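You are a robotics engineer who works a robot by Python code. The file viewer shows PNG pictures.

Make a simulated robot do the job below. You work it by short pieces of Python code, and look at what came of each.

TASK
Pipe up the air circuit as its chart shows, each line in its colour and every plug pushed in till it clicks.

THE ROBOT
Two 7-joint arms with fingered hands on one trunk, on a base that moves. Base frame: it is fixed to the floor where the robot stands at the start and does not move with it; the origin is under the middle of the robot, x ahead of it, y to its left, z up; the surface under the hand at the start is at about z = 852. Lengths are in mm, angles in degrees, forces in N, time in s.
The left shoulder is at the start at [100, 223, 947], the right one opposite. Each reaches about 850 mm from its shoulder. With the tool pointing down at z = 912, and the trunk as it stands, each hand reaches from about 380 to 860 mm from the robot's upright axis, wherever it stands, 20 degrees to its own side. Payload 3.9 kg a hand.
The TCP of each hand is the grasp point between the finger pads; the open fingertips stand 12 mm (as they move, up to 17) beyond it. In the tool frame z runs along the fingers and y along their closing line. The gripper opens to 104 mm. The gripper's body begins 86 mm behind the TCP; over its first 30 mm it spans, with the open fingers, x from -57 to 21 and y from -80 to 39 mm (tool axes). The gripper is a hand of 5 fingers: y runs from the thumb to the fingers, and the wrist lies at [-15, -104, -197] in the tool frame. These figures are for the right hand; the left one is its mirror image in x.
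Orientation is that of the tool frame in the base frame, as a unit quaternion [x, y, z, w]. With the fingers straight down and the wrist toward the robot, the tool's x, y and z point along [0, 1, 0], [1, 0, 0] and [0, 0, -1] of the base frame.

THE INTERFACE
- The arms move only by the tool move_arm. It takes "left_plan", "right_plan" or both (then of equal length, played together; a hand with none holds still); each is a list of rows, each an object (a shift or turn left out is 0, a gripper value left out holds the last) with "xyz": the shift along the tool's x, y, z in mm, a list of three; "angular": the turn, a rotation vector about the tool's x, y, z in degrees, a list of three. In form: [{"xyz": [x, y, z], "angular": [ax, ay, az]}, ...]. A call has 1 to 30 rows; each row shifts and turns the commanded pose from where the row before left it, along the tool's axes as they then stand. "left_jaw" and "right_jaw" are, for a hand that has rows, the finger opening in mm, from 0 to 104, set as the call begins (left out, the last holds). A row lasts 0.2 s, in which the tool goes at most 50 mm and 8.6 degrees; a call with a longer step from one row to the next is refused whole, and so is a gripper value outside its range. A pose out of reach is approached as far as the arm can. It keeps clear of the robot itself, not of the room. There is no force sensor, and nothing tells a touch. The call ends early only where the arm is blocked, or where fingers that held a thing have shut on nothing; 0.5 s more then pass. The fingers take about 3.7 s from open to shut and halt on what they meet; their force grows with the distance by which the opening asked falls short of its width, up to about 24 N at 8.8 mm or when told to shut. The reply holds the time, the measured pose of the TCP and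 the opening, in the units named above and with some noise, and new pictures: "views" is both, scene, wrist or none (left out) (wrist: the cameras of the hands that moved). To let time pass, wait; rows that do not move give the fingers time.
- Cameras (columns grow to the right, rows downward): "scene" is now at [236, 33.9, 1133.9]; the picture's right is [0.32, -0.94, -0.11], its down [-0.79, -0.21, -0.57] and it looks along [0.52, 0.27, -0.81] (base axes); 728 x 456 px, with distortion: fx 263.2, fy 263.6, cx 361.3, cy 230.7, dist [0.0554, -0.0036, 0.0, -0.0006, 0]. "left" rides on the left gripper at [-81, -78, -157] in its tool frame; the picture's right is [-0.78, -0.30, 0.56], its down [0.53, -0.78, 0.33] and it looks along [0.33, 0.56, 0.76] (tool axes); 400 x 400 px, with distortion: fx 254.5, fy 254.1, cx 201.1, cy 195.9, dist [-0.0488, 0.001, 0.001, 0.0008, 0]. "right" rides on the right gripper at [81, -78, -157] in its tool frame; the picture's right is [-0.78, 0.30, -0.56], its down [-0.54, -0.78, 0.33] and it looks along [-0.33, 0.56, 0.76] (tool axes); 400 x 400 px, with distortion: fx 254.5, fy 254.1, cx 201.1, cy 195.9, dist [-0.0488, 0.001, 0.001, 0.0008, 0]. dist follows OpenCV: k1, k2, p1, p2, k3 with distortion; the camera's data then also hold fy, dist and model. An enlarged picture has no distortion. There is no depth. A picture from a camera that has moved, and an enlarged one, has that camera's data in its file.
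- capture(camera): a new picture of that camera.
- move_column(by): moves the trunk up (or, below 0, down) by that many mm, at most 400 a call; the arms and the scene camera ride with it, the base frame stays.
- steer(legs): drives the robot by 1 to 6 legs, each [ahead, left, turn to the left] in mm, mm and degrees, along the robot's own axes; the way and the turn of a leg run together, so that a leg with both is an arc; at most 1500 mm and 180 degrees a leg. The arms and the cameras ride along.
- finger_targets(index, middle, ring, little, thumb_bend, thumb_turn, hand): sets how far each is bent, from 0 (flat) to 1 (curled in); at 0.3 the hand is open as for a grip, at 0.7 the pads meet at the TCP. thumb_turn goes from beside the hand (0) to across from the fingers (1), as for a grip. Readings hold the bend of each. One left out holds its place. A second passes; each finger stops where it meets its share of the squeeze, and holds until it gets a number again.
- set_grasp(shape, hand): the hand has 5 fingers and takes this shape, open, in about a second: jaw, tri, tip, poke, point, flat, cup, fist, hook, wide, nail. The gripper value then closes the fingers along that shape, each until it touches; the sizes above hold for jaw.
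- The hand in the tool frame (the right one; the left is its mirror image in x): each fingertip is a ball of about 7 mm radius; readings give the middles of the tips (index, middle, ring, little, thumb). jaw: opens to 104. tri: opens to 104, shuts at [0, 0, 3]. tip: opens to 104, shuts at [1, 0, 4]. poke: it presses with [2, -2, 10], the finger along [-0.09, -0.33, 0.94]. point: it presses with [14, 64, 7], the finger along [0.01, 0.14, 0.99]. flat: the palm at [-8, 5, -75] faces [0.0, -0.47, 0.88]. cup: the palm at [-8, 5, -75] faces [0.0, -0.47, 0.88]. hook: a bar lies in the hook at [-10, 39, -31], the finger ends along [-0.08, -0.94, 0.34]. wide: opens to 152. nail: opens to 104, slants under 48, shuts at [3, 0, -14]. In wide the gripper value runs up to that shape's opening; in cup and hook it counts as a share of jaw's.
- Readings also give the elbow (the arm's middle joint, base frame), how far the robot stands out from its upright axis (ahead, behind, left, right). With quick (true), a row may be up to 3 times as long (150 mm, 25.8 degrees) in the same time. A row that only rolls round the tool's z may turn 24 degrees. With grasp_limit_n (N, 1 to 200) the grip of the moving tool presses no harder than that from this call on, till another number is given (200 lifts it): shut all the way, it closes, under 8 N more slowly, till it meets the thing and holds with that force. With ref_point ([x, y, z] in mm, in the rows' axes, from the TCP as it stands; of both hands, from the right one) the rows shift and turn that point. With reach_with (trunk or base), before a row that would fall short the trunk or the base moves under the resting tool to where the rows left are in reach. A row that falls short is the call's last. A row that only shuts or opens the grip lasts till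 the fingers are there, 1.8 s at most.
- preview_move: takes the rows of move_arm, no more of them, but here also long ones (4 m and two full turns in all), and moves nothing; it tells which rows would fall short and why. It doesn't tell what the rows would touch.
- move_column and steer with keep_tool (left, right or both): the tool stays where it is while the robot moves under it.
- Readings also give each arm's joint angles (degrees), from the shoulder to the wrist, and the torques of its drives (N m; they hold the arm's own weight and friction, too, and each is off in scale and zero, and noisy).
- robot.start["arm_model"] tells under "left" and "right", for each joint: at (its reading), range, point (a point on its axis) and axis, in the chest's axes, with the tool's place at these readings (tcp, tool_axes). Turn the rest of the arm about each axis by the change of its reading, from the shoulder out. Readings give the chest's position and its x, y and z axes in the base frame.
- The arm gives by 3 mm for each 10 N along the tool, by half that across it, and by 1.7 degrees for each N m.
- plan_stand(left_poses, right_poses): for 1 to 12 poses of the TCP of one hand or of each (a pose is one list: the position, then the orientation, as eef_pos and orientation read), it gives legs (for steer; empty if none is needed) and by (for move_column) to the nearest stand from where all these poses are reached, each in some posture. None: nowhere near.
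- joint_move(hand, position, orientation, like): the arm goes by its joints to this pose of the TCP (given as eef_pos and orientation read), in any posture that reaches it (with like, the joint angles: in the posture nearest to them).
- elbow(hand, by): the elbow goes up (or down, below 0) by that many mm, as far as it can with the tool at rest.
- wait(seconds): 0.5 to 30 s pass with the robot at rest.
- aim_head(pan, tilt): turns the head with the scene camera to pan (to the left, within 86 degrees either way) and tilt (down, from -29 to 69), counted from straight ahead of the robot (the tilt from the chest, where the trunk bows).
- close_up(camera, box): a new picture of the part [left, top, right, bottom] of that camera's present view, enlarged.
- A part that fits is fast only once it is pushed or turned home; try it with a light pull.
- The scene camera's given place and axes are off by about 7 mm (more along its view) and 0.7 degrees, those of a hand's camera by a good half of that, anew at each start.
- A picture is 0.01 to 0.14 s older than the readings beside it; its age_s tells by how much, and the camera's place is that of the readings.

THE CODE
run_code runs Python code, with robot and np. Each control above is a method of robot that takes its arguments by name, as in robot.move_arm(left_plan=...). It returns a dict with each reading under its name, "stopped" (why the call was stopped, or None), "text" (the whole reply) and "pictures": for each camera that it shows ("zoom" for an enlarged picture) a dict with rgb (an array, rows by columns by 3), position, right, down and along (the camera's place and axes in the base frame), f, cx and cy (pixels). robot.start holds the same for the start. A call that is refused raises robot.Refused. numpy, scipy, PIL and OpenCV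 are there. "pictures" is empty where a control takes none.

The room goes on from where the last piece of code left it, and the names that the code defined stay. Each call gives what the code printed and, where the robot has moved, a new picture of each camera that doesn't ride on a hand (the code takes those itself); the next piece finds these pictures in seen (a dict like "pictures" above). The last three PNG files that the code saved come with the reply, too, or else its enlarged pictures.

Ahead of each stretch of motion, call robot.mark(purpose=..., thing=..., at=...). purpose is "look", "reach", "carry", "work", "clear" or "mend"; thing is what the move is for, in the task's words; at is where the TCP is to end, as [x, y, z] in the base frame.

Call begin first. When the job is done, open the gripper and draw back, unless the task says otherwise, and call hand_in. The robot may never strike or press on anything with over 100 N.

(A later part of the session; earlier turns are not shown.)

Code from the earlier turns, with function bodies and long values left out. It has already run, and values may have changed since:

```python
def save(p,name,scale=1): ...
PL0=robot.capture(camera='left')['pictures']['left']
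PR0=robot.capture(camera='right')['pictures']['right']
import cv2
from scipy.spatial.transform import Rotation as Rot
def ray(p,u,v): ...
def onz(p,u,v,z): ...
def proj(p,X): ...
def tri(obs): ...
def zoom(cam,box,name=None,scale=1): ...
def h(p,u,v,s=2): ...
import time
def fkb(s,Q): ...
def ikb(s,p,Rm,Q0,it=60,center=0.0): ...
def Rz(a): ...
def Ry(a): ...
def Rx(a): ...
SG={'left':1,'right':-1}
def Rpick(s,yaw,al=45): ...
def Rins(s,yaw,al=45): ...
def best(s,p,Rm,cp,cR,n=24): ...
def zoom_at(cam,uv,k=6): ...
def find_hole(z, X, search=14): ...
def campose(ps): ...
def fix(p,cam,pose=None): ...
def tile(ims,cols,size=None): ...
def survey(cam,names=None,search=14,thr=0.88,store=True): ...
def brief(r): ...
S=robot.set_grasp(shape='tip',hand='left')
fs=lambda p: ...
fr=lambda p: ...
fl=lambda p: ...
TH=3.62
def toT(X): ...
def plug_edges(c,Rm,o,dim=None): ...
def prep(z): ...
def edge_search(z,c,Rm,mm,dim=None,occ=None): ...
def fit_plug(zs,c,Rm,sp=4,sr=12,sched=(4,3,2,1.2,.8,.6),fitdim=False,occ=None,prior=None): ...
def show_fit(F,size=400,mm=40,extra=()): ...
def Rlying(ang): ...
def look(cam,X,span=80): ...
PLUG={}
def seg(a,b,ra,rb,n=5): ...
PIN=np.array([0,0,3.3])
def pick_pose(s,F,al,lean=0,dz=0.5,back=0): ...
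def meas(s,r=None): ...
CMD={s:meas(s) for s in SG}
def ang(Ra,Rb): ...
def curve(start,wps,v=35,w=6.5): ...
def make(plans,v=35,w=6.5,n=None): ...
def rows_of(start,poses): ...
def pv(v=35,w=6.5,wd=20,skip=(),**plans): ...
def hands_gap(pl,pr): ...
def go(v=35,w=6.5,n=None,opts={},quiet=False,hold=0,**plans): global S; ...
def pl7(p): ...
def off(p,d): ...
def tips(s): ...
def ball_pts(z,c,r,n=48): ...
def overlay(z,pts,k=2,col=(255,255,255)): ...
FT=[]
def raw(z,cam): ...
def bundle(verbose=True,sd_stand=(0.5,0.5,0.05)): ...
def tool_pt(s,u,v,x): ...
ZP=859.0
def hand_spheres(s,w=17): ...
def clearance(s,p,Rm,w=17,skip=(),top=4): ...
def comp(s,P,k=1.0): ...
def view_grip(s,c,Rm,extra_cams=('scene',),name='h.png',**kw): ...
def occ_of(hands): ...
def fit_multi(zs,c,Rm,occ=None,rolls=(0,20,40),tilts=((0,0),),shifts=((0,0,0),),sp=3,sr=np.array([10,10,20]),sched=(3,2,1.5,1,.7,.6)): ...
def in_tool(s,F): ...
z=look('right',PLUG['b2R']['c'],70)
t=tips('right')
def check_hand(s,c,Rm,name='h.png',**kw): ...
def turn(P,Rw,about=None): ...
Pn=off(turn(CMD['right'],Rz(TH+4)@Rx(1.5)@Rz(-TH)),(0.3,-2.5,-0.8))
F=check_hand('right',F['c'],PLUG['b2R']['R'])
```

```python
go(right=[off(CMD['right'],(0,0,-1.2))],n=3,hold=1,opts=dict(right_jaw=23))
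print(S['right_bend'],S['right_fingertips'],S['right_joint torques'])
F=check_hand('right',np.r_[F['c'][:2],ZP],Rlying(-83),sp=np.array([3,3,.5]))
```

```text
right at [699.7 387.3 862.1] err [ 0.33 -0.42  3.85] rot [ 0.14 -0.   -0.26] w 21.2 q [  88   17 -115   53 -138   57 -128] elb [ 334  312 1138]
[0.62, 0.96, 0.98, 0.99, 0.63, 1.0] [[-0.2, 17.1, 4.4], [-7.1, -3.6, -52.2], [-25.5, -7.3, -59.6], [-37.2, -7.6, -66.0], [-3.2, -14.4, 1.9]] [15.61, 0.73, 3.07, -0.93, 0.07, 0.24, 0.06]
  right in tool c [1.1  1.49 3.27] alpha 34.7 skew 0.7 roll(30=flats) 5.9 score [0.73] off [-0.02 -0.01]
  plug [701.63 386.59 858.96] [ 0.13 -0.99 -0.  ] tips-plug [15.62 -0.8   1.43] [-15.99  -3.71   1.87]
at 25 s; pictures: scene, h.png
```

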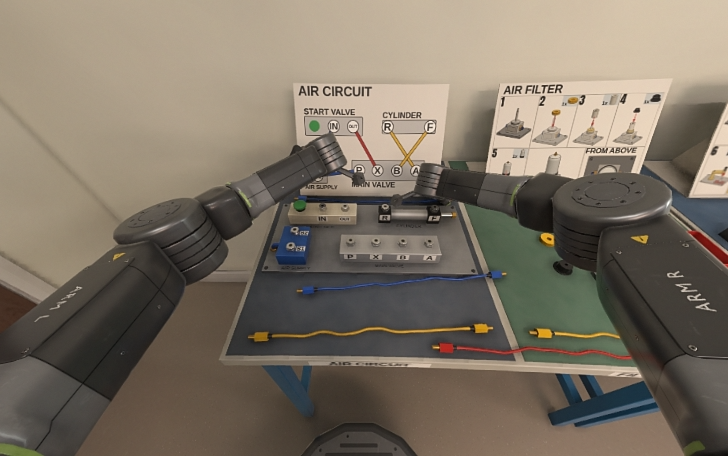

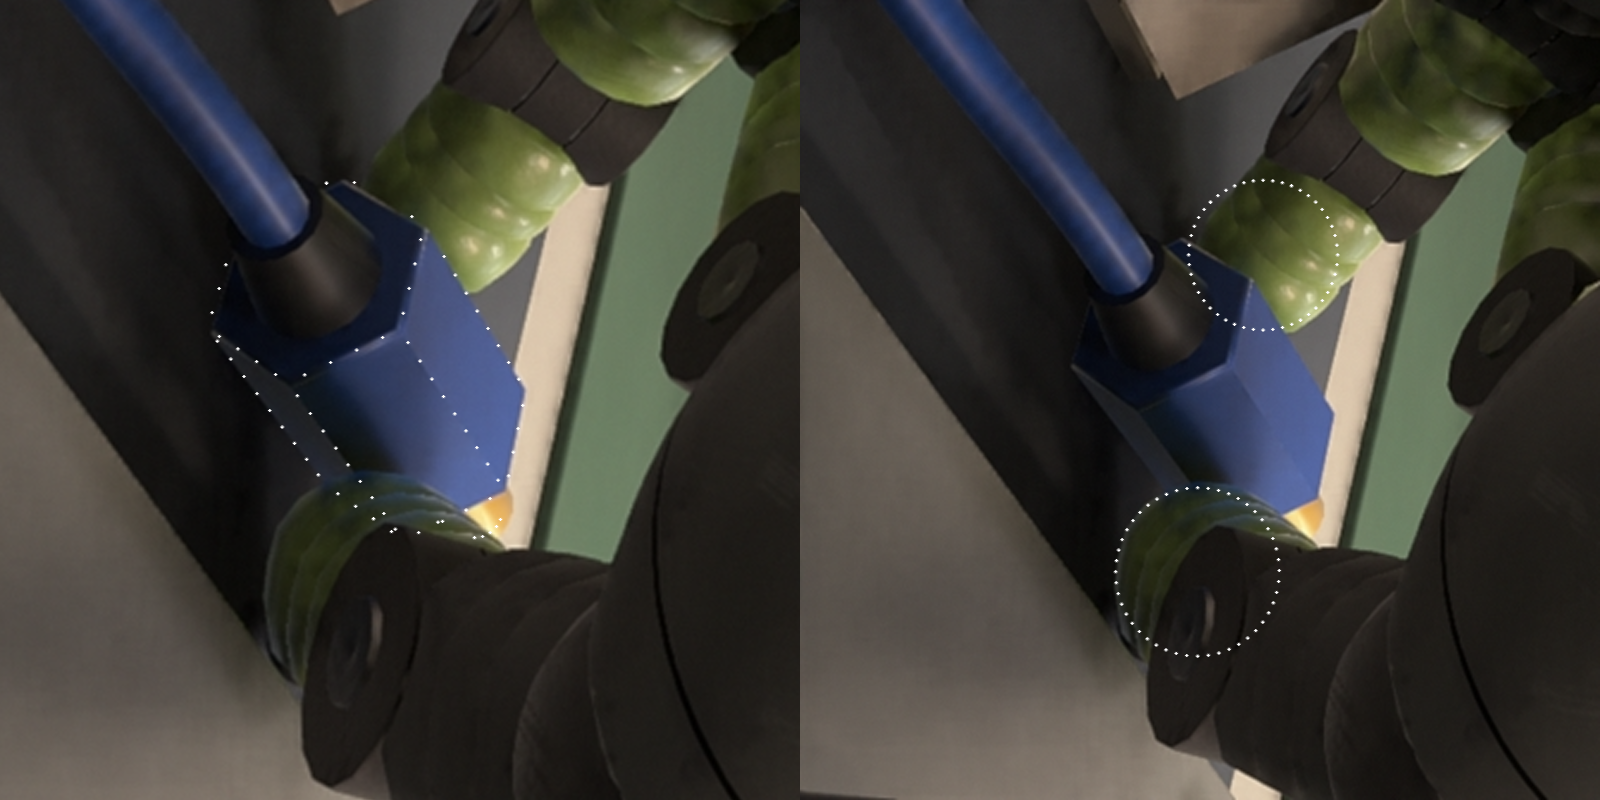

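```python
go(right=[CMD['right']],n=1,hold=1,opts=dict(right_jaw=0))
print(S['right_bend'],S['right_fingertips'],S['right_joint torques'])
F=check_hand('right',np.r_[F['c'][:2],ZP],Rlying(-83),sp=np.array([2,2,1]))
```

```text
right at [700.8 387.2 864.4] err [ 1.43 -0.52  6.15] rot [ 0.06 -0.08 -0.24] w 13.4 q [  88   17 -115   52 -138   57 -128] elb [ 334  312 1138]
[0.65, 0.98, 0.99, 1.0, 0.66, 1.0] [[0.9, 13.3, 3.4], [-9.3, -2.4, -53.8], [-24.9, -6.4, -61.6], [-36.7, -7.5, -68.2], [-3.3, -10.8, 2.2]] [14.95, 0.52, 3.16, -0.31, 0.09, -0.08, 0.15]
  right in tool c [1.74 0.21 5.16] alpha 35.0 skew 1.8 roll(30=flats) 6.1 score [0.89] off [0.04 0.02]
  plug [701.74 385.82 859.21] [ 0.15 -0.99 -0.01] tips-plug [12.77  1.05  3.3 ] [-11.35  -3.15   4.09]
at 26 s; pictures: scene, h.png
```

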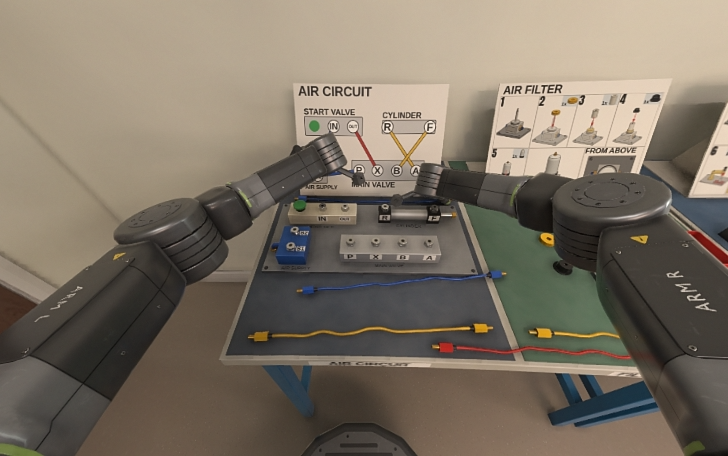

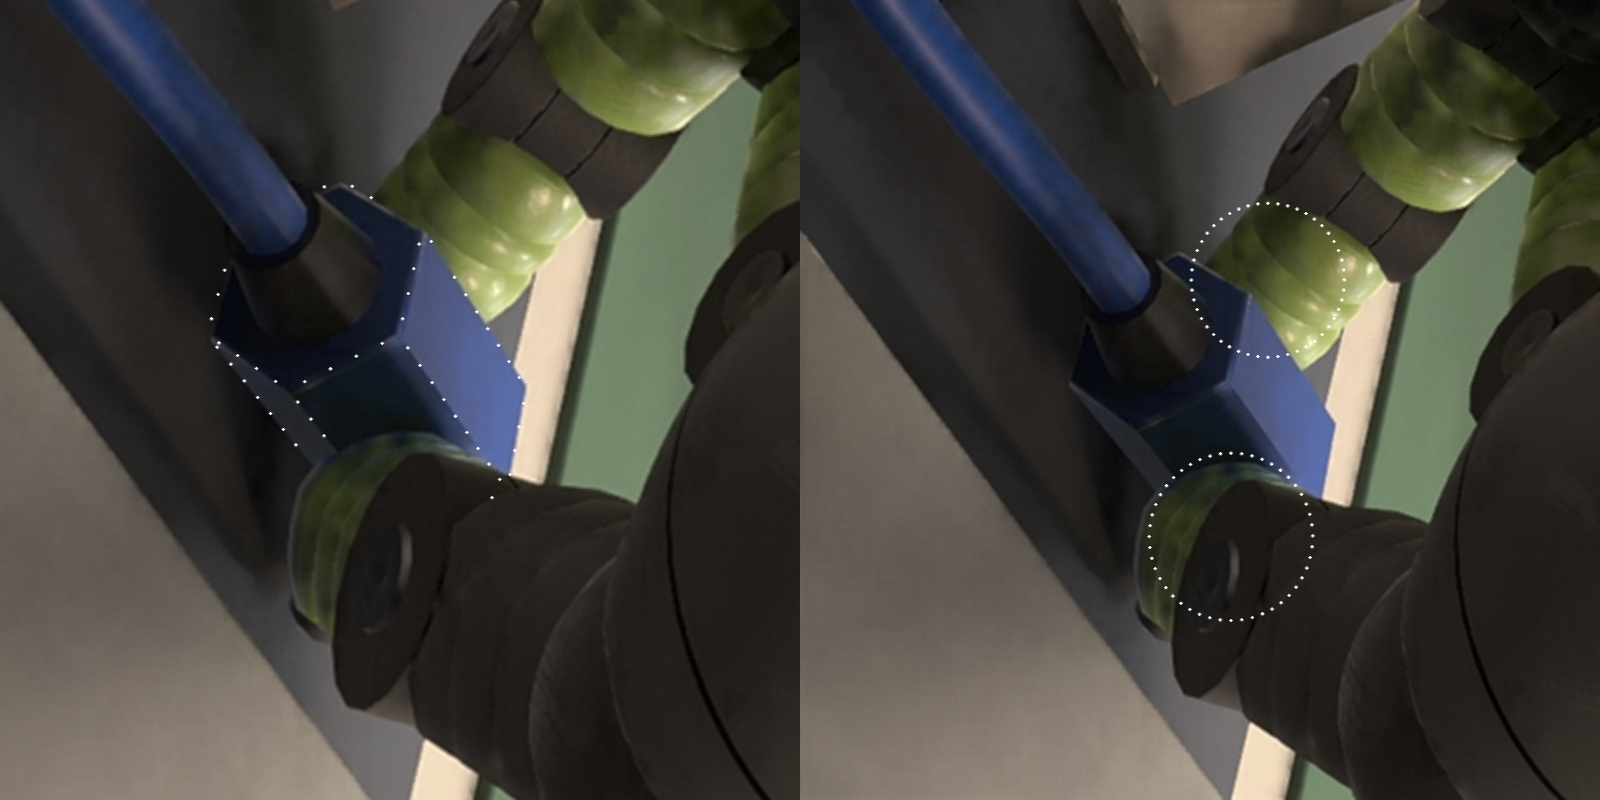

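```python
HELD={}
HELD['right']=in_tool('right',F)
def held_world(s,P=None):
    p,Rm=P or meas(s); return p+Rm@HELD[s][0],Rm@HELD[s][1]
robot.mark(purpose='carry',thing='right plug of the rear blue line',at=(CMD['right'][0]+[0,0,22]).round().tolist())
go(right=[off(CMD['right'],(-1,0,22))],v=8)
print(S['right_bend'],S['right_fingertips'],S['right_joint torques'])
F=check_hand('right',*held_world('right'))
```

```text
right in tool c [1.74 0.21 5.16] alpha 35.0 skew 1.8 roll(30=flats) 6.1 score [0.89] off [0.04 0.02]
right at [698.8 386.5 881.9] err [ 0.43 -1.16  1.65] rot [ 0.13  0.15 -0.31] w 0.0 q [  90   19 -114   56 -137   59 -129] elb [ 334  306 1152]
STOPPED stopped in row 5 (right hand): the held thing left the tool; the commanded pose is now the measured one
[0.66, 0.93, 0.95, 0.96, 0.7, 1.0] [[1.7, 6.7, 4.7], [-8.8, -4.0, -47.6], [-25.8, -8.1, -55.3], [-36.6, -7.8, -61.7], [0.9, -6.3, 3.4]] [19.94, -0.7, 4.83, -1.07, -0.45, -0.01, 0.04]
  right in tool c [3.62 2.11 5.31] alpha 27.1 skew -2.3 roll(30=flats) 53.5 score [0.55] off [-0.02 -0.04]
  plug [701.54 386.82 875.72] [ 0.07 -0.99  0.12] tips-plug [ 4.46 -0.98  2.05] [-8.61 -1.66  2.24]
at 28 s; pictures: scene, h.png
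```

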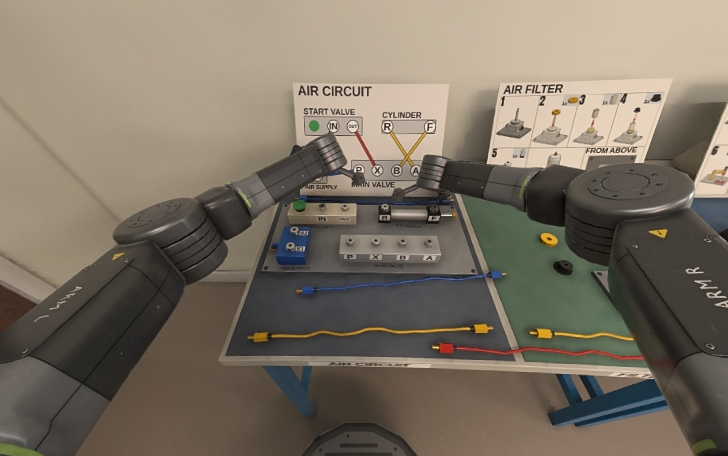

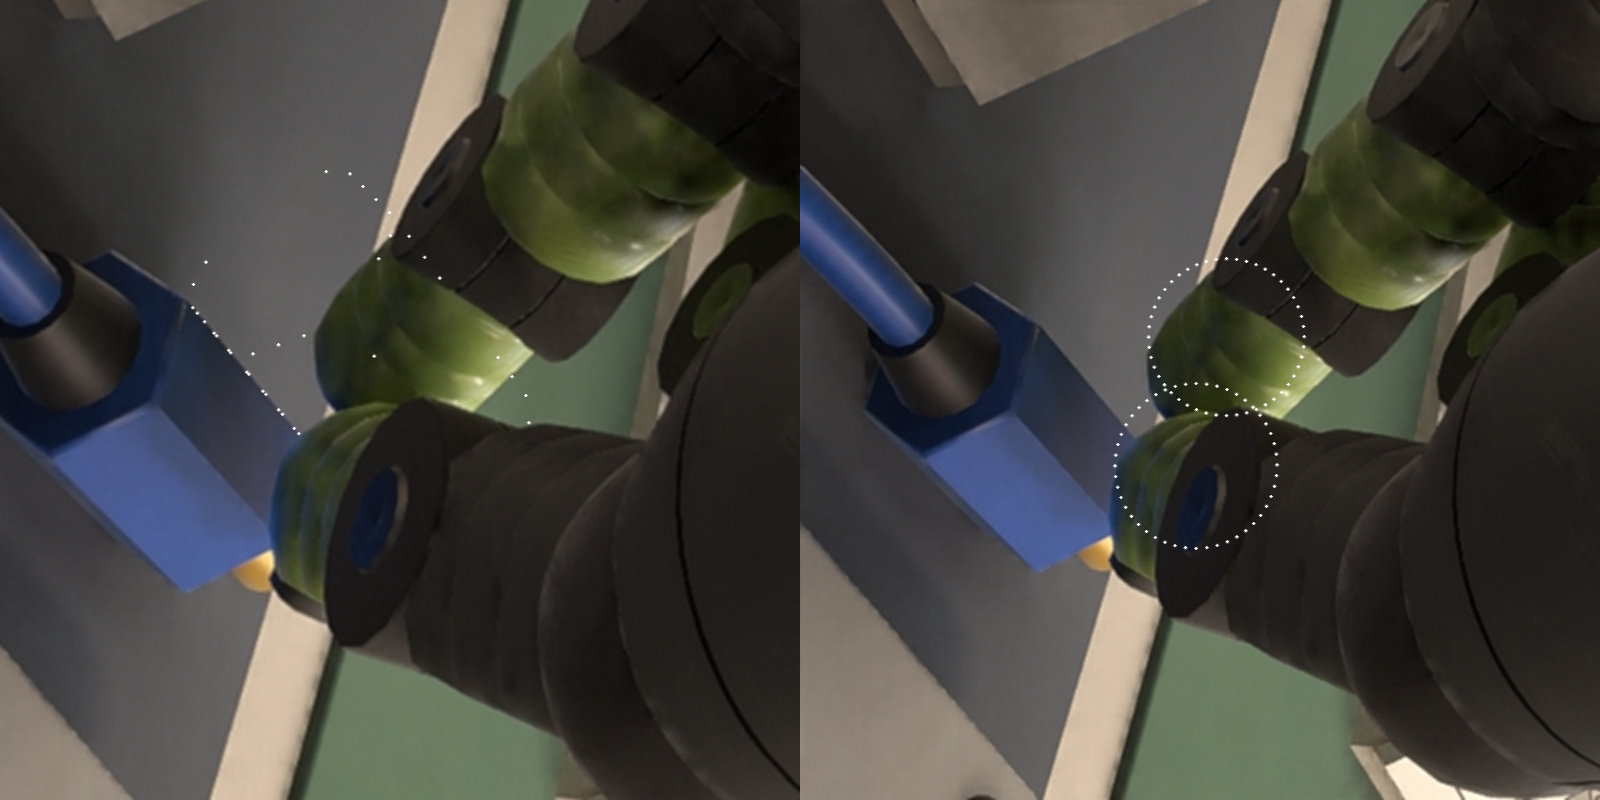

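```python
def colmask(z,col):
    hsv=cv2.cvtColor(cv2.GaussianBlur(z['rgb'],(0,0),1),cv2.COLOR_RGB2HSV).astype(int); H_,S_,V_=hsv.transpose(2,0,1)
    return {'b':(H_>100)&(H_<125)&(S_>100)&(V_>30),'y':(H_>14)&(H_<28)&(S_>170)&(V_>60),'r':((H_<7)|(H_>172))&(S_>150)&(V_>35)}[col].astype(np.uint8)
def blob(z,col,X,rad=25):
    D=cv2.distanceTransform(cv2.morphologyEx(colmask(z,col),cv2.MORPH_CLOSE,np.ones((5,5))),cv2.DIST_L2,5); uv=proj(z,X)[0]; ppm=z['f']/((X-z['position'])@z['along'])
    yy,xx=np.mgrid[:D.shape[0],:D.shape[1]]; D=D*((xx-uv[0])**2+(yy-uv[1])**2<(rad*ppm)**2); m=D>.6*D.max()
    return xx[m].mean(),yy[m].mean()
def find_lying(col,X,head,cams,name='t.png',z0=None):
    z0=z0 or ZP; X=np.r_[X[:2],z0]; zs=[z for z in (look(c,X,100) for c in cams) if z is not None]
    X=onz(zs[0],*blob(zs[0],col,X),z0)
    F=fit_multi(zs,X,Rlying(head),occ_of(SG),rolls=(0,),tilts=((0,0),(0,7),(0,-7)),shifts=((0,0,0),(0,0,3),(0,0,-3)),sp=np.array([4,4,.4]),sr=np.array([.7,8,1.5]))
    F['head']=np.degrees(np.arctan2(F['a'][1],F['a'][0])); print('plug',F['c'],'T',toT(F['c']),'head',F['head'].round(1),F['score'],F['off'])
    if name: save(np.hstack(show_fit(F,500,35)),name)
    return F
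F=find_lying('b',np.array([700,386,ZP]),-83,['right'])
G=pick_pose('right',F,34.5,5,4.5); print(clearance('right',*G,15,top=5))
robot.mark(purpose='mend',thing='right plug of the rear blue line',at=off(G,(0,-45,0))[0].round().tolist())
go(right=[off(G,(0,0,12))],n=5,hold=1,opts=dict(right_jaw=22))
go(right=[comp('right',G)],v=6)
go(right=[CMD['right']],n=1,opts=dict(right_jaw=0,grasp_limit_n=5))
print(S['right_bend'],S['right_fingertips'],S['right_joint torques'])
F=check_hand('right',F['c'],F['R'],sp=np.array([2,2,1]))
```

```text
plug [696.24 385.69 858.86] T [719.2  340.96 858.86] head -79.7 [0.89] [-0.12 -0.01]
[('thumb/board', -0.5), ('thumb/table', 3.5), ('index/chart', 3.6), ('thumb/cyl', 5.3), ('index/table', 6.0)]
right at [695.9 385.3 877.8] err [ 0.23 -2.19 -0.27] rot [-0.05 -0.31 -0.2 ] w 23.0 q [  90   20 -115   58 -138   57 -130] elb [ 329  294 1152]
right at [695.4 389.3 869.9] err [-0.05 -0.38  3.56] rot [-0.13 -0.35 -0.03] w 22.2 q [  89   19 -115   57 -138   56 -129] elb [ 334  303 1148]
right at [694.8 388.9 867.3] err [-0.65 -0.78  0.96] rot [-0.05 -0.31 -0.2 ] w 11.2 q [  89   19 -115   57 -138   56 -129] elb [ 333  304 1146]
[0.65, 0.95, 0.97, 0.98, 0.66, 1.0] [[1.1, 13.1, 3.9], [-9.5, -3.8, -51.3], [-25.0, -6.9, -59.3], [-37.4, -7.8, -65.6], [0.2, -11.8, 2.6]] [19.61, 0.18, 4.66, -0.68, -0.38, 0.14, 0.07]
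  right in tool c [ 0.62 -0.58  9.54] alpha 35.2 skew 1.5 roll(30=flats) 5.0 score [0.87] off [0.05 0.06]
  plug [695.83 384.1  859.08] [ 0.2  -0.98 -0.01] tips-plug [12.74  5.06  5.62] [-12.05   2.25   4.89]
at 31 s; pictures: scene, t.png, h.png
```

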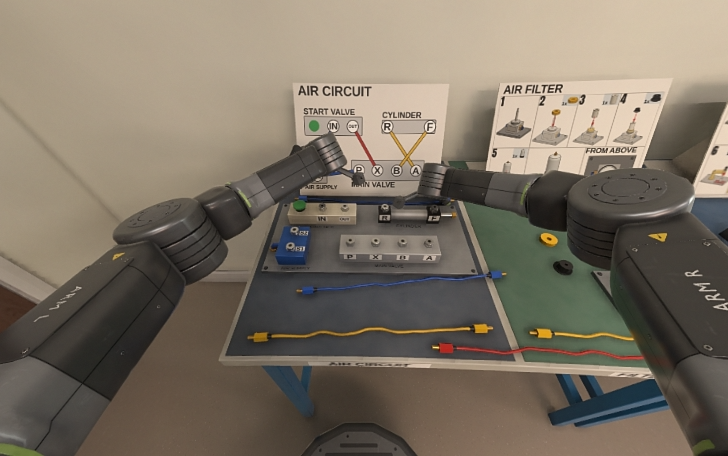

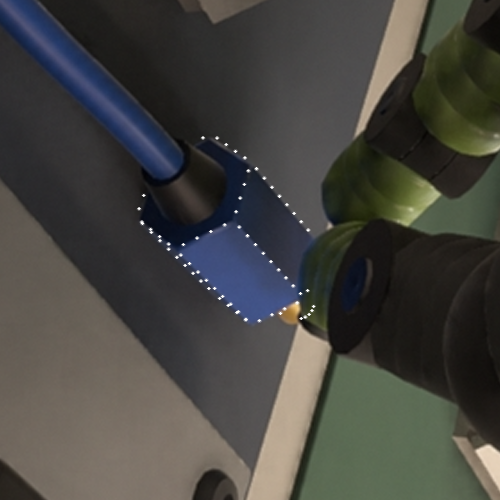

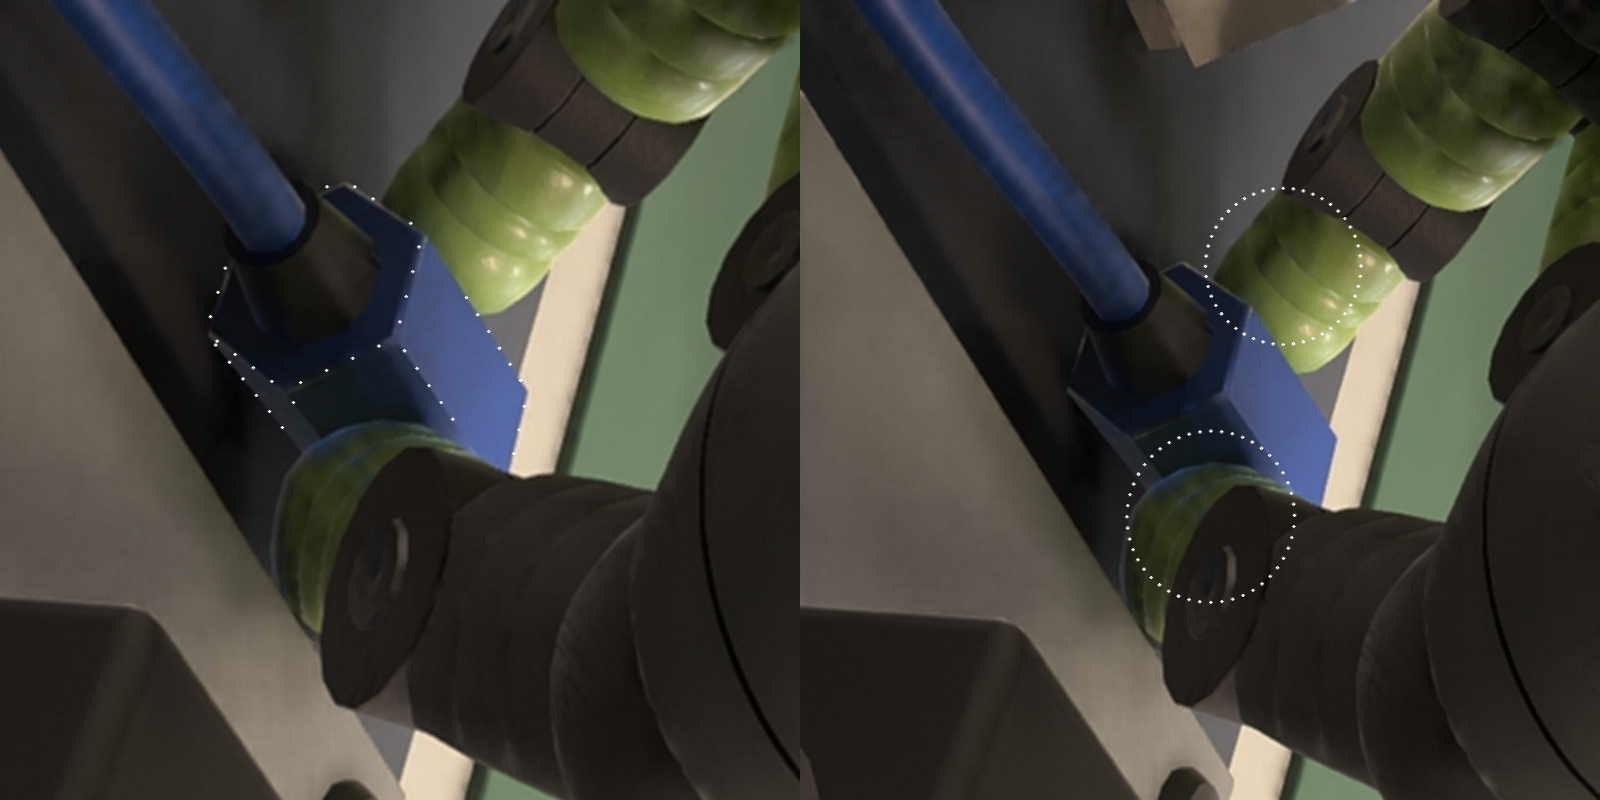

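```python
HELD['right']=in_tool('right',F)
go(right=[off(CMD['right'],(5,-42,-0.5))],v=12)
print(S['right_bend'],S['right_fingertips'],S['right_joint torques'])
F=check_hand('right',*held_world('right'),sp=np.array([2,2,1]))
z=zoom('scene',[270,150,490,250],'z1.png',2)
```

```text
right in tool c [ 0.62 -0.58  9.54] alpha 35.2 skew 1.5 roll(30=flats) 5.0 score [0.87] off [0.05 0.06]
right at [703.3 347.2 865.9] err [ 0.21 -0.88  0.06] rot [-0.05 -0.31 -0.2 ] w 8.8 q [  89   23 -116   56 -138   52 -132] elb [ 325  279 1146]
[0.65, 0.99, 1.0, 1.0, 0.66, 1.0] [[0.7, 11.5, 4.2], [-8.1, -3.6, -56.8], [-25.0, -4.7, -62.9], [-37.3, -5.7, -68.8], [0.2, -11.8, 2.6]] [18.64, 0.59, 4.17, -0.76, -0.36, 0.1, 0.09]
  right in tool c [0.88 0.7  8.79] alpha 37.8 skew -2.0 roll(30=flats) 5.3 score [0.96] off [ 0.09 -0.06]
  plug [705.44 343.25 858.26] [ 0.15 -0.99 -0.06] tips-plug [10.05  3.61  4.87] [-13.2    1.48   4.31]
at 33 s; pictures: scene, h.png, z1.png
```

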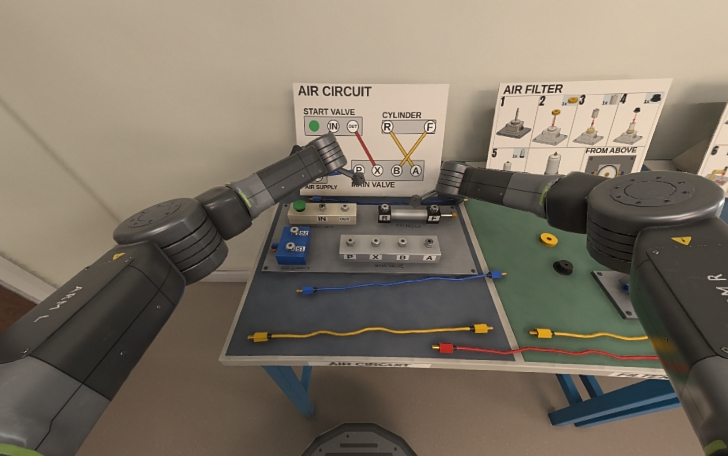

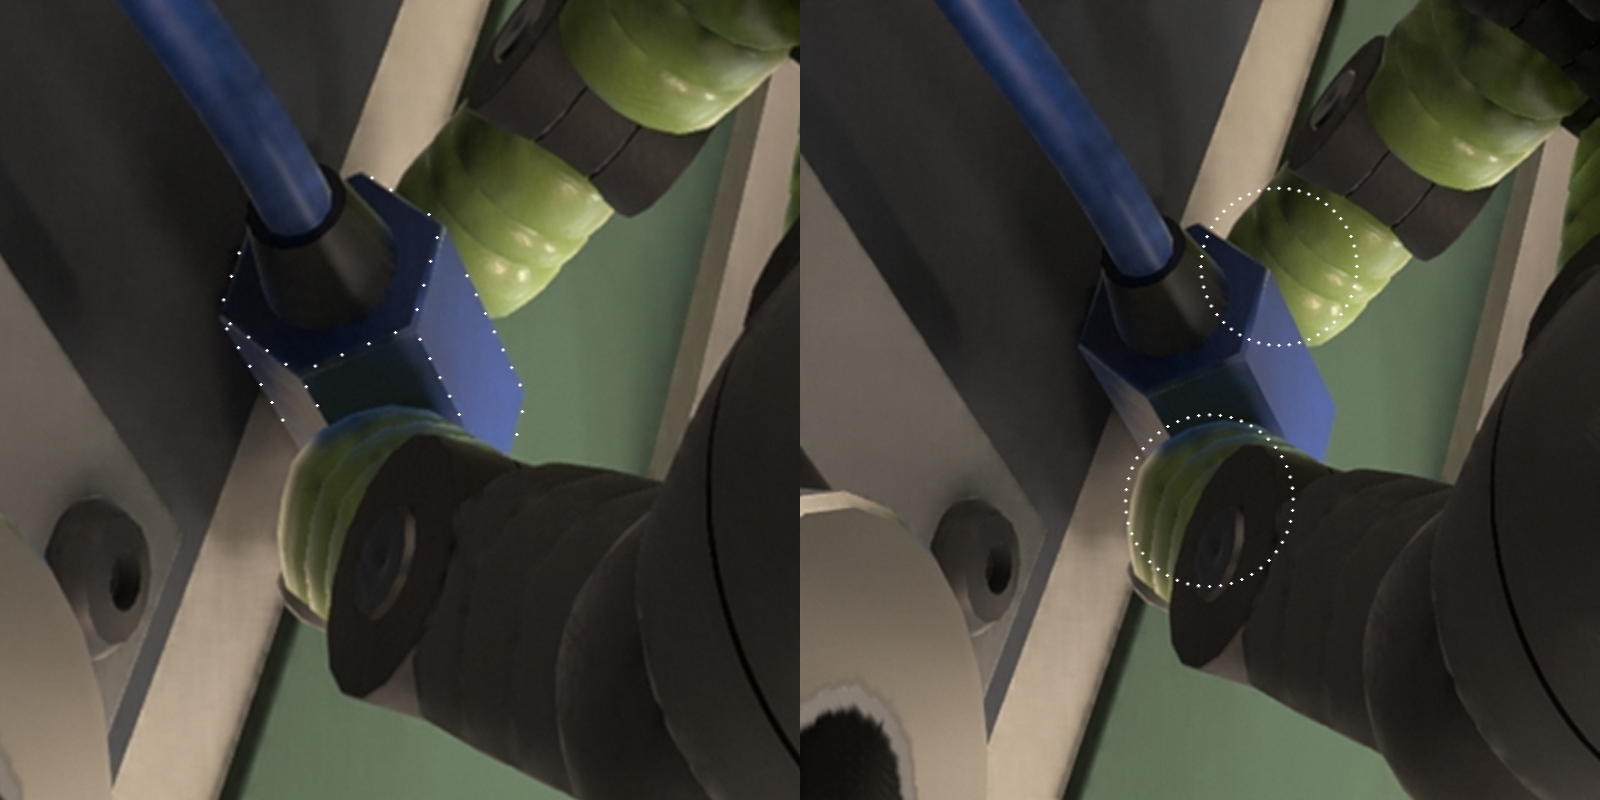

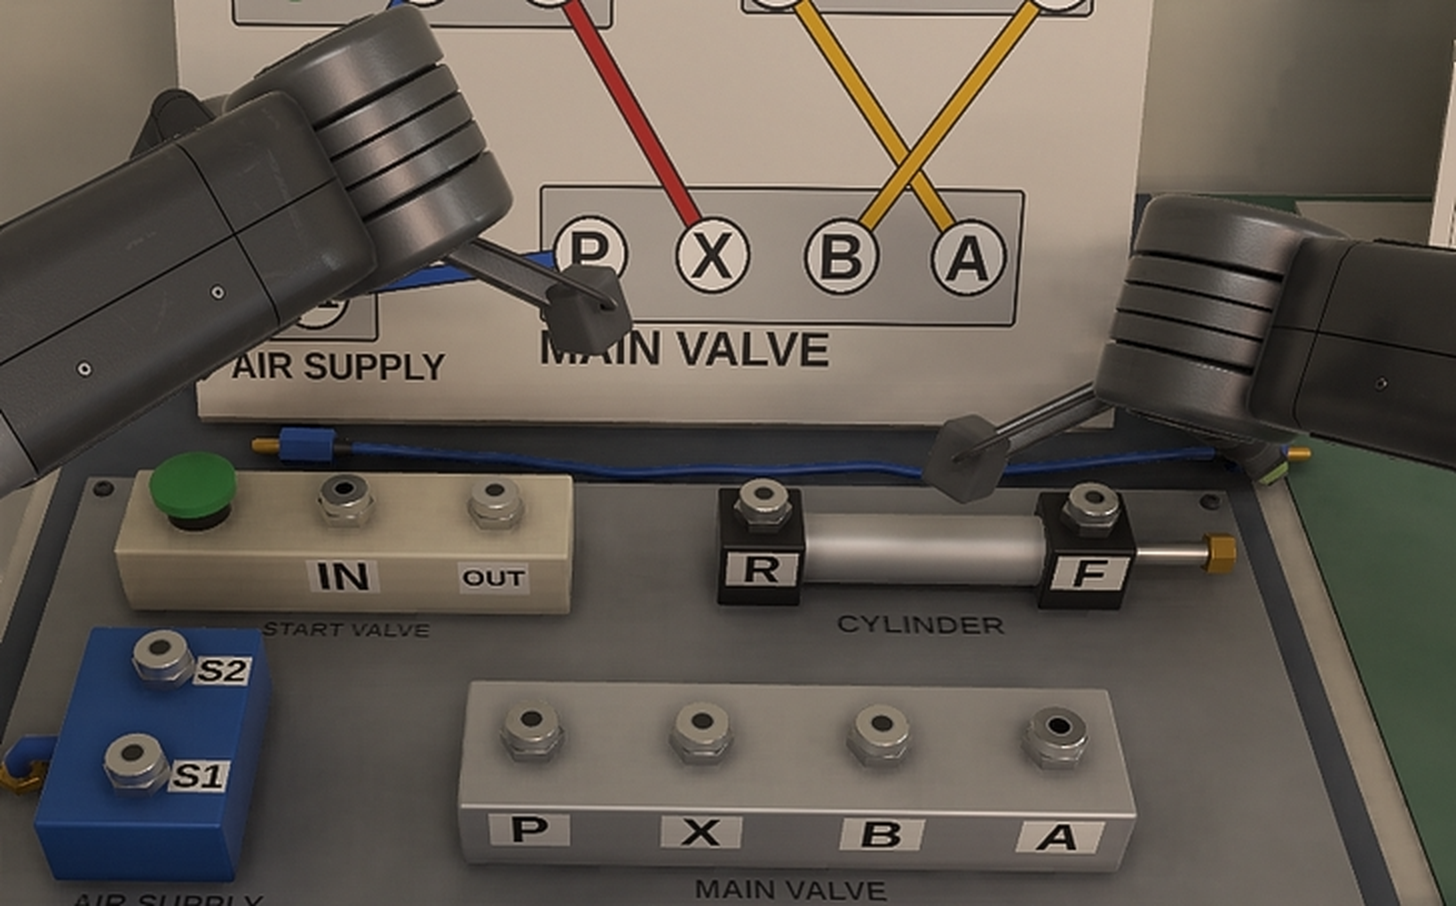

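```python
G=pick_pose('right',F,39,1,0); print(clearance('right',*G,28,top=5))
robot.mark(purpose='reach',thing='right plug of the rear blue line',at=G[0].round().tolist())
go(right=[CMD['right']],n=1,opts=dict(right_jaw=30))
F=find_lying('b',F['c'],-82,['right','scene'],name=None)
G=pick_pose('right',F,39,1,-1.5)
go(right=[comp('right',G)],n=4)
print(S['right_bend'],S['right_fingertips'],S['right_joint torques'])
F=check_hand('right',F['c'],F['R'],sp=np.array([1,1,1]))
```

```text
[('thumb/table', -0.7), ('index/table', -0.0), ('thumb/board', 7.9), ('index/chart', 16.4), ('cam/cyl', 17.3)]
right at [701.6 349.  865.6] err [-1.49  0.92 -0.24] rot [-0.05 -0.31 -0.2 ] w 30.6 q [  89   23 -116   56 -138   52 -131] elb [ 325  279 1146]
plug [702.27 344.38 858.49] T [722.61 299.36 858.49] head -82.3 [0.8, 0.51] [-0.4  -0.14  0.09  0.14]
right at [704.3 345.5 860.9] err [ 0.87 -0.01  1.11] rot [-0.07 -0.02 -0.16] w 31.9 q [  88   18 -116   48 -134   56 -138] elb [ 331  310 1138]
[0.57, 0.93, 0.95, 0.96, 0.58, 1.0] [[0.4, 23.3, 4.2], [-8.6, -4.3, -47.0], [-24.3, -7.3, -55.9], [-35.6, -8.6, -62.3], [-1.4, -22.6, 3.2]] [17.63, -0.21, 3.48, -1.03, -0.23, 0.05, 0.09]
  right in tool c [-0.36 -1.96  2.01] alpha 39.1 skew 0.3 roll(30=flats) 0.7 score [0.77] off [0.19 0.05]
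  plug [702.58 343.71 859.54] [ 0.14 -0.99 -0.  ] tips-plug [25.29  0.96 -1.74] [-20.47  -2.98  -0.64]
at 36 s; pictures: scene, h.png
```

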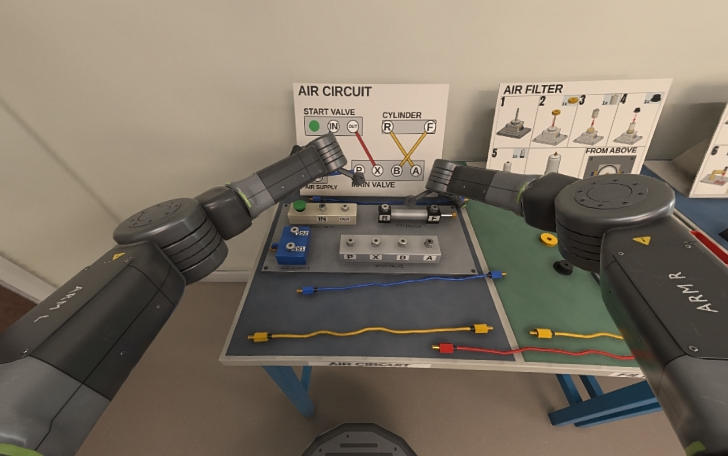

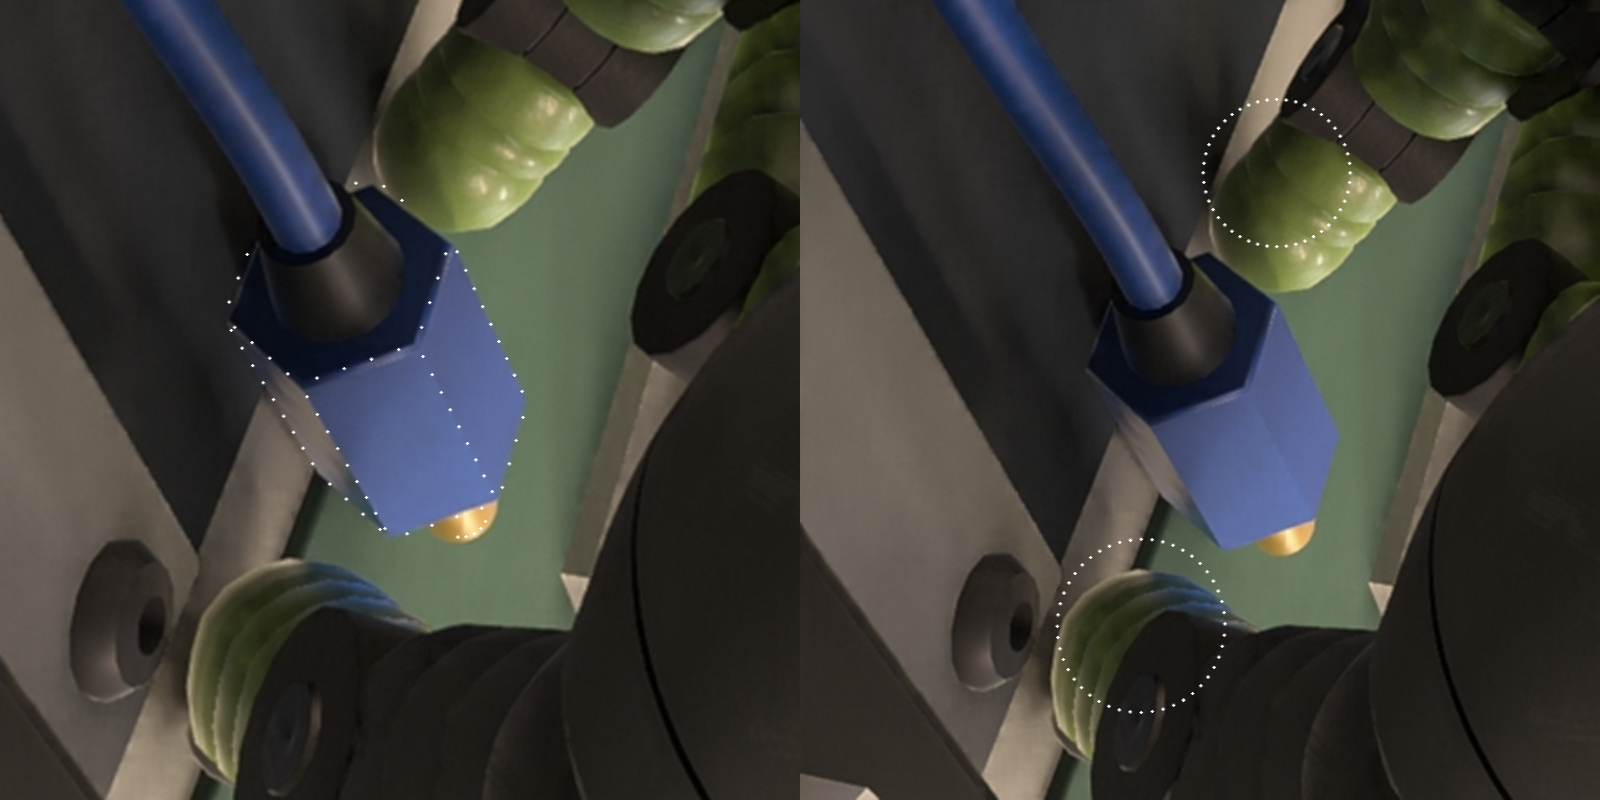

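```python
r=robot.capture(camera='right'); print(r.keys())
p=r['pictures']['right']; pc,Rc=campose([p]); pm,Rm=meas('right')
print(Rm.T@(pc-pm)); print((Rm.T@Rc).T*100)
pm0,Rm0=meas('right',robot.start); pc0,Rc0=campose([PR0]); print(Rm0.T@(pc0-pm0)); print((Rm0.T@Rc0).T*100)
pm0,Rm0=meas('left',robot.start); pc0,Rc0=campose([PL0]); print(Rm0.T@(pc0-pm0)); print((Rm0.T@Rc0).T*100)
for i in range(3):
    time.sleep(.5); p=robot.capture(camera='right')['pictures']['right']; print(p['position'],p['age_s'])
print(CMD['right'][0]+CMD['right'][1]@[81,-78,-157], robot.capture(camera='left')['pictures']['left']['position'],CMD['left'][0]+CMD['left'][1]@[-81,-78,-157])
```

```text
dict_keys(['stopped', 'text', 'taken', 'pictures'])
[  78.96  -79.77 -157.24]
[[-77.67  29.56 -55.62]
 [-53.47 -77.61  33.43]
 [-33.28  55.7   76.09]]
[  80.6   -79.65 -157.28]
[[-77.57  29.47 -55.81]
 [-53.47 -77.65  33.33]
 [-33.52  55.69  75.99]]
[ -82.32  -77.12 -157.37]
[[-77.6  -29.65  55.67]
 [ 53.54 -77.63  33.28]
 [ 33.35  55.62  76.12]]
[602.8 493.8 931.8] 0.022
[602.8 493.8 931.8] 0.022
[602.8 493.8 931.8] 0.022
[603.13 495.11 929.46] [594.2 647.4 997.3] [594.63 651.18 995.25]
at 36 s; pictures: none, as the robot has not moved
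```

```python
MNT={s:[] for s in SG}; NOW={}
def mount(s):
    if MNT[s]: L=MNT[s]
    else:
        o='left' if s=='right' else 'right'; M=np.diag([-1.,1,1]); L=[(M@p,M@R_@M) for p,R_ in MNT[o]]
    return np.mean([m[0] for m in L],0),Rot.from_matrix([m[1] for m in L]).mean().as_matrix()
def meas(s,r=None):
    if r is None and s in NOW: return NOW[s]
    r=r or S; return np.array(r[s+'_eef_pos'],float),Rot.from_quat(r[s+'_orientation']).as_matrix()
def refresh(wait=0.8):
    time.sleep(wait)
    for s in SG:
        pc,Rc=campose([robot.capture(camera=s)['pictures'][s]]); mp,mR=mount(s); Rm=Rc@mR.T; NOW[s]=(pc-Rm@mp,Rm)
def go(v=35,w=6.5,n=None,opts={},quiet=False,hold=0,settle=0.8,**plans):
    global S
    M=make(plans,v,w,n)
    for s in M: M[s]+= [M[s][-1]]*hold
    S=robot.move_arm(**{s+'_plan':rows_of(CMD[s],M[s]) for s in M},views='wrist',**opts)
    for s in M:
        if s in S['pictures']:
            pc,Rc=campose([S['pictures'][s]]); p,Rm=meas(s,S); MNT[s].append((Rm.T@(pc-p),Rm.T@Rc))
    refresh(settle)
    for s in M:
        CMD[s]=M[s][-1]; p,Rm=meas(s); e=p-CMD[s][0]
        if not quiet or S['stopped']: print(s,'at',p.round(1),'err',e.round(1),'(reply',(meas(s,S)[0]-CMD[s][0]).round(1),') rot',np.degrees(Rot.from_matrix(Rm@CMD[s][1].T).as_rotvec()).round(1),'w',S[s+'_gripper_width'],'q',np.round(S[s+'_joint angles']).astype(int),'elb',np.round(S[s+'_elbow']).astype(int))
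        if S['stopped']: CMD[s]=meas(s,S)
    if S['stopped']: print('STOPPED',S['stopped'])
    return not S['stopped']
go(right=[off(CMD['right'],(0,0,-1))],n=1,hold=2,opts=dict(right_jaw=0,grasp_limit_n=5))
print(mount('right'))
print(S['right_bend'],S['right_fingertips'],S['right_joint torques'])
F=check_hand('right',F['c'],F['R'],sp=np.array([2,2,1]))
```

```text
right at [704.7 345.7 862. ] err [1.3 0.2 3.2] (reply [1.3 0.2 3.2] ) rot [-0.2 -0.2 -0. ] w 7.6 q [  88   18 -116   48 -134   56 -138] elb [ 332  309 1139]
(array([  79.43,  -77.65, -156.16]), array([[-0.78, -0.53, -0.33],
       [ 0.29, -0.78,  0.55],
       [-0.56,  0.33,  0.76]]))
[0.64, 0.98, 1.0, 1.0, 0.67, 1.0] [[1.9, 13.3, 4.6], [-8.8, -2.6, -54.8], [-25.0, -6.2, -63.0], [-37.3, -6.3, -67.7], [-0.3, -14.1, 2.5]] [15.6, -0.38, 3.07, -0.42, 0.14, 0.05, 0.12]
  right in tool c [ 0.6  -1.25  2.98] alpha 39.7 skew 1.3 roll(30=flats) 55.8 score [0.94] off [-0.03 -0.05]
  plug [703.71 344.13 859.28] [ 0.16 -0.99 -0.01] tips-plug [14.55  1.04 -1.77] [-12.8   -1.31   0.67]
at 38 s; pictures: scene, h.png
```

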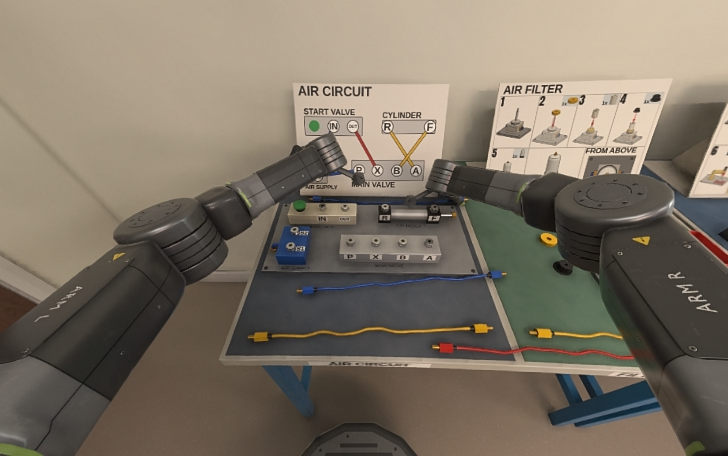

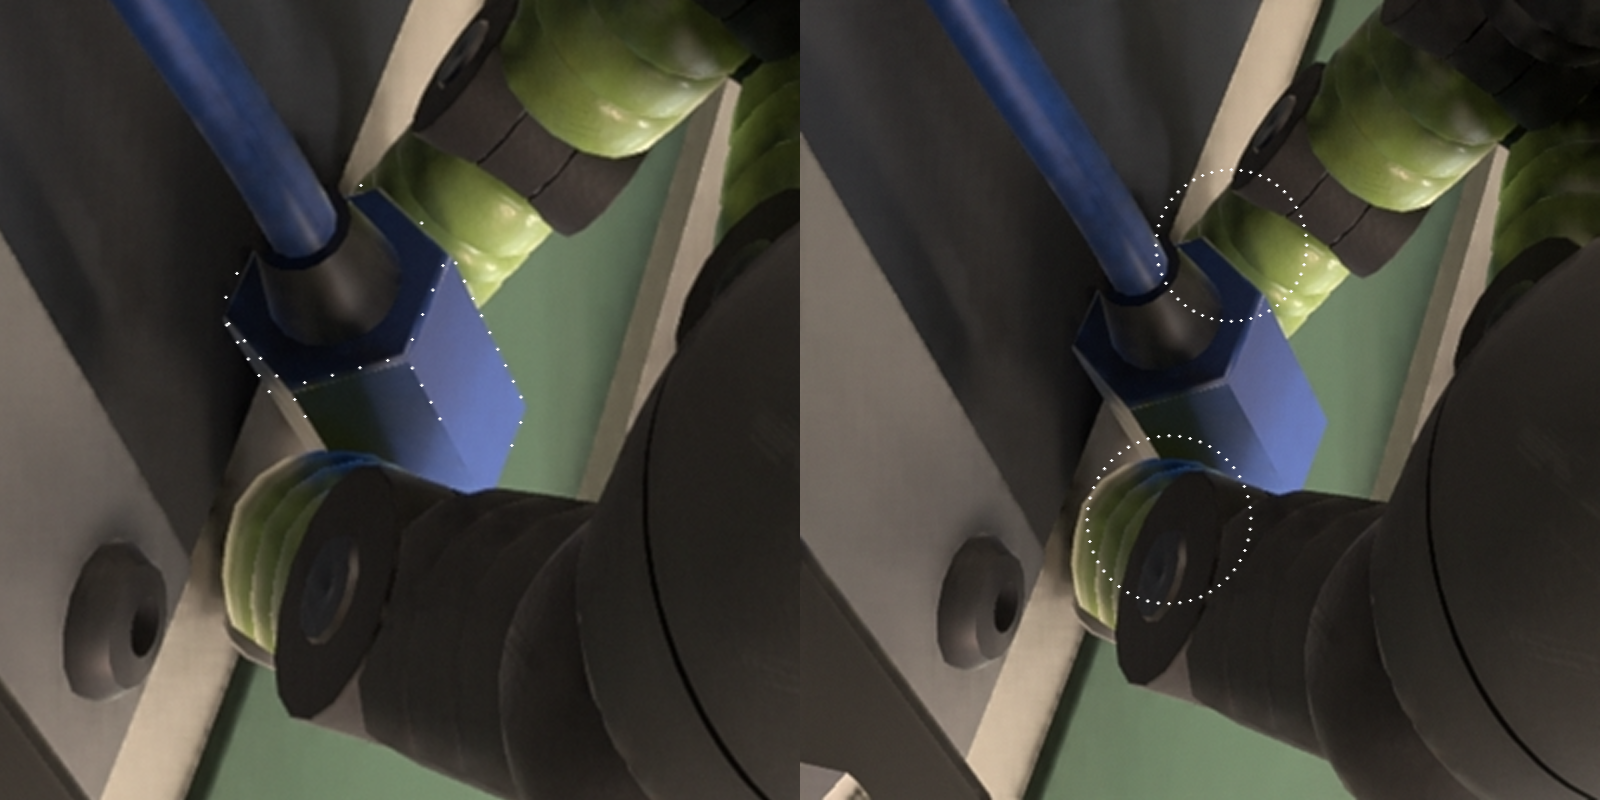

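```python
def mount(s):
    M=np.diag([-1.,1,1]); o='left' if s=='right' else 'right'
    L=[m[1] for m in MNT[s]]+[M@m[1]@M for m in MNT[o]]
    return np.array([-81.*SG[s],-78,-157]),Rot.from_matrix(L).mean().as_matrix()
for s,p in (('right',PR0),('left',PL0)):
    pm0,Rm0=meas(s,robot.start); pc0,Rc0=campose([p]); MNT[s].append((Rm0.T@(pc0-pm0),Rm0.T@Rc0))
T0=[[-0.5,19.0,3.5],[-0.1,-20.1,3.7],[0.3,18.7,3.6],[-0.1,-19.8,2.7]]
old=[f[1] for f in FT]
FT=[(s,mount(s)[1].T@(np.array(t)-mount(s)[0]),uv) for (s,X,uv),t in zip(FT,T0)]
print([ (a-f[1]).round(1) for a,f in zip(old,FT)])
bundle(); refresh(0)
F=check_hand('right',F['c'],F['R'],sp=np.array([2,2,2]),name=None); HELD['right']=in_tool('right',F)
robot.mark(purpose='carry',thing='right plug of the rear blue line',at=(CMD['right'][0]+[0,0,20]).round().tolist())
go(right=[off(CMD['right'],(0,0,20))],v=8,settle=0.2)
print(S['right_bend'],S['right_fingertips'],S['right_joint torques'])
F=check_hand('right',*held_world('right'))
```

```text
[array([-0.8,  0.7,  1.4]), array([-0.7,  0.7,  1.4]), array([-0.3,  2.3,  0.3]), array([-0.4,  2.3,  0.3])]
{'S1': [453.1, 783.2, 907.9], 'F': [613.5, 437.0, 907.9]} sd [0.42 0.48] 0.5347021855073434
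scene [ 6.17 -2.1   3.64  0.32  0.06 -0.1 ] [0.75 0.61 0.47 0.04 0.06 0.05]
left [ 2.29  5.77  1.44 -0.18 -0.45  0.39] [0.72 0.56 0.66 0.11 0.13 0.09]
right [ 0.43  1.84 -5.03  0.23 -0.05  0.1 ] [0.61 0.56 0.44 0.09 0.09 0.08]
stands [0.6  0.76 0.02 0.   0.   0.  ] cost 24.3 144 ft [ 0.98 -0.32  1.1   0.75  0.62 -0.68  1.25  0.07]
[('s', 10, 0.12), ('l', 6, 0.29), ('r', 8, 0.52), ('s', 2, 0.39), ('s', 10, 0.18), ('r', 8, 0.29), ('s', 10, 0.24), ('l', 1, 0.41), ('r', 1, 0.54)]
  right in tool c [2.36 0.18 1.97] alpha 39.5 skew 1.3 roll(30=flats) 55.9 score [0.93] off [ 0.01 -0.05]
  plug [705.15 344.56 859.07] [ 0.16 -0.99 -0.01] tips-plug [13.26 -1.09 -1.48] [-14.1   -3.4    0.97]
  right in tool c [2.36 0.18 1.97] alpha 39.5 skew 1.3 roll(30=flats) 55.9 score [0.93] off [ 0.01 -0.05]
right at [704.  344.9 880. ] err [ 0.5 -0.6  1.2] (reply [ 1.  -0.6 -0.2] ) rot [ 0.1 -0.1 -0.1] w 9.4 q [  90   19 -116   50 -133   57 -138] elb [ 334  299 1148]
[0.64, 0.97, 0.99, 1.0, 0.66, 1.0] [[1.9, 13.3, 4.6], [-9.2, -3.8, -53.7], [-25.2, -6.0, -61.8], [-36.4, -7.1, -67.6], [-0.7, -15.5, 3.1]] [20.3, 0.07, 4.12, -1.06, -0.51, 0.1, 0.09]
  right in tool c [1.08 1.61 4.78] alpha 37.7 skew 2.6 roll(30=flats) 52.3 score [0.94] off [-0.    0.01]
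  plug [705.93 342.96 875.67] [ 0.18 -0.98  0.02] tips-plug [11.62  1.58 -0.15] [-17.08  -1.55   2.1 ]
at 40 s; pictures: scene, h.png
```

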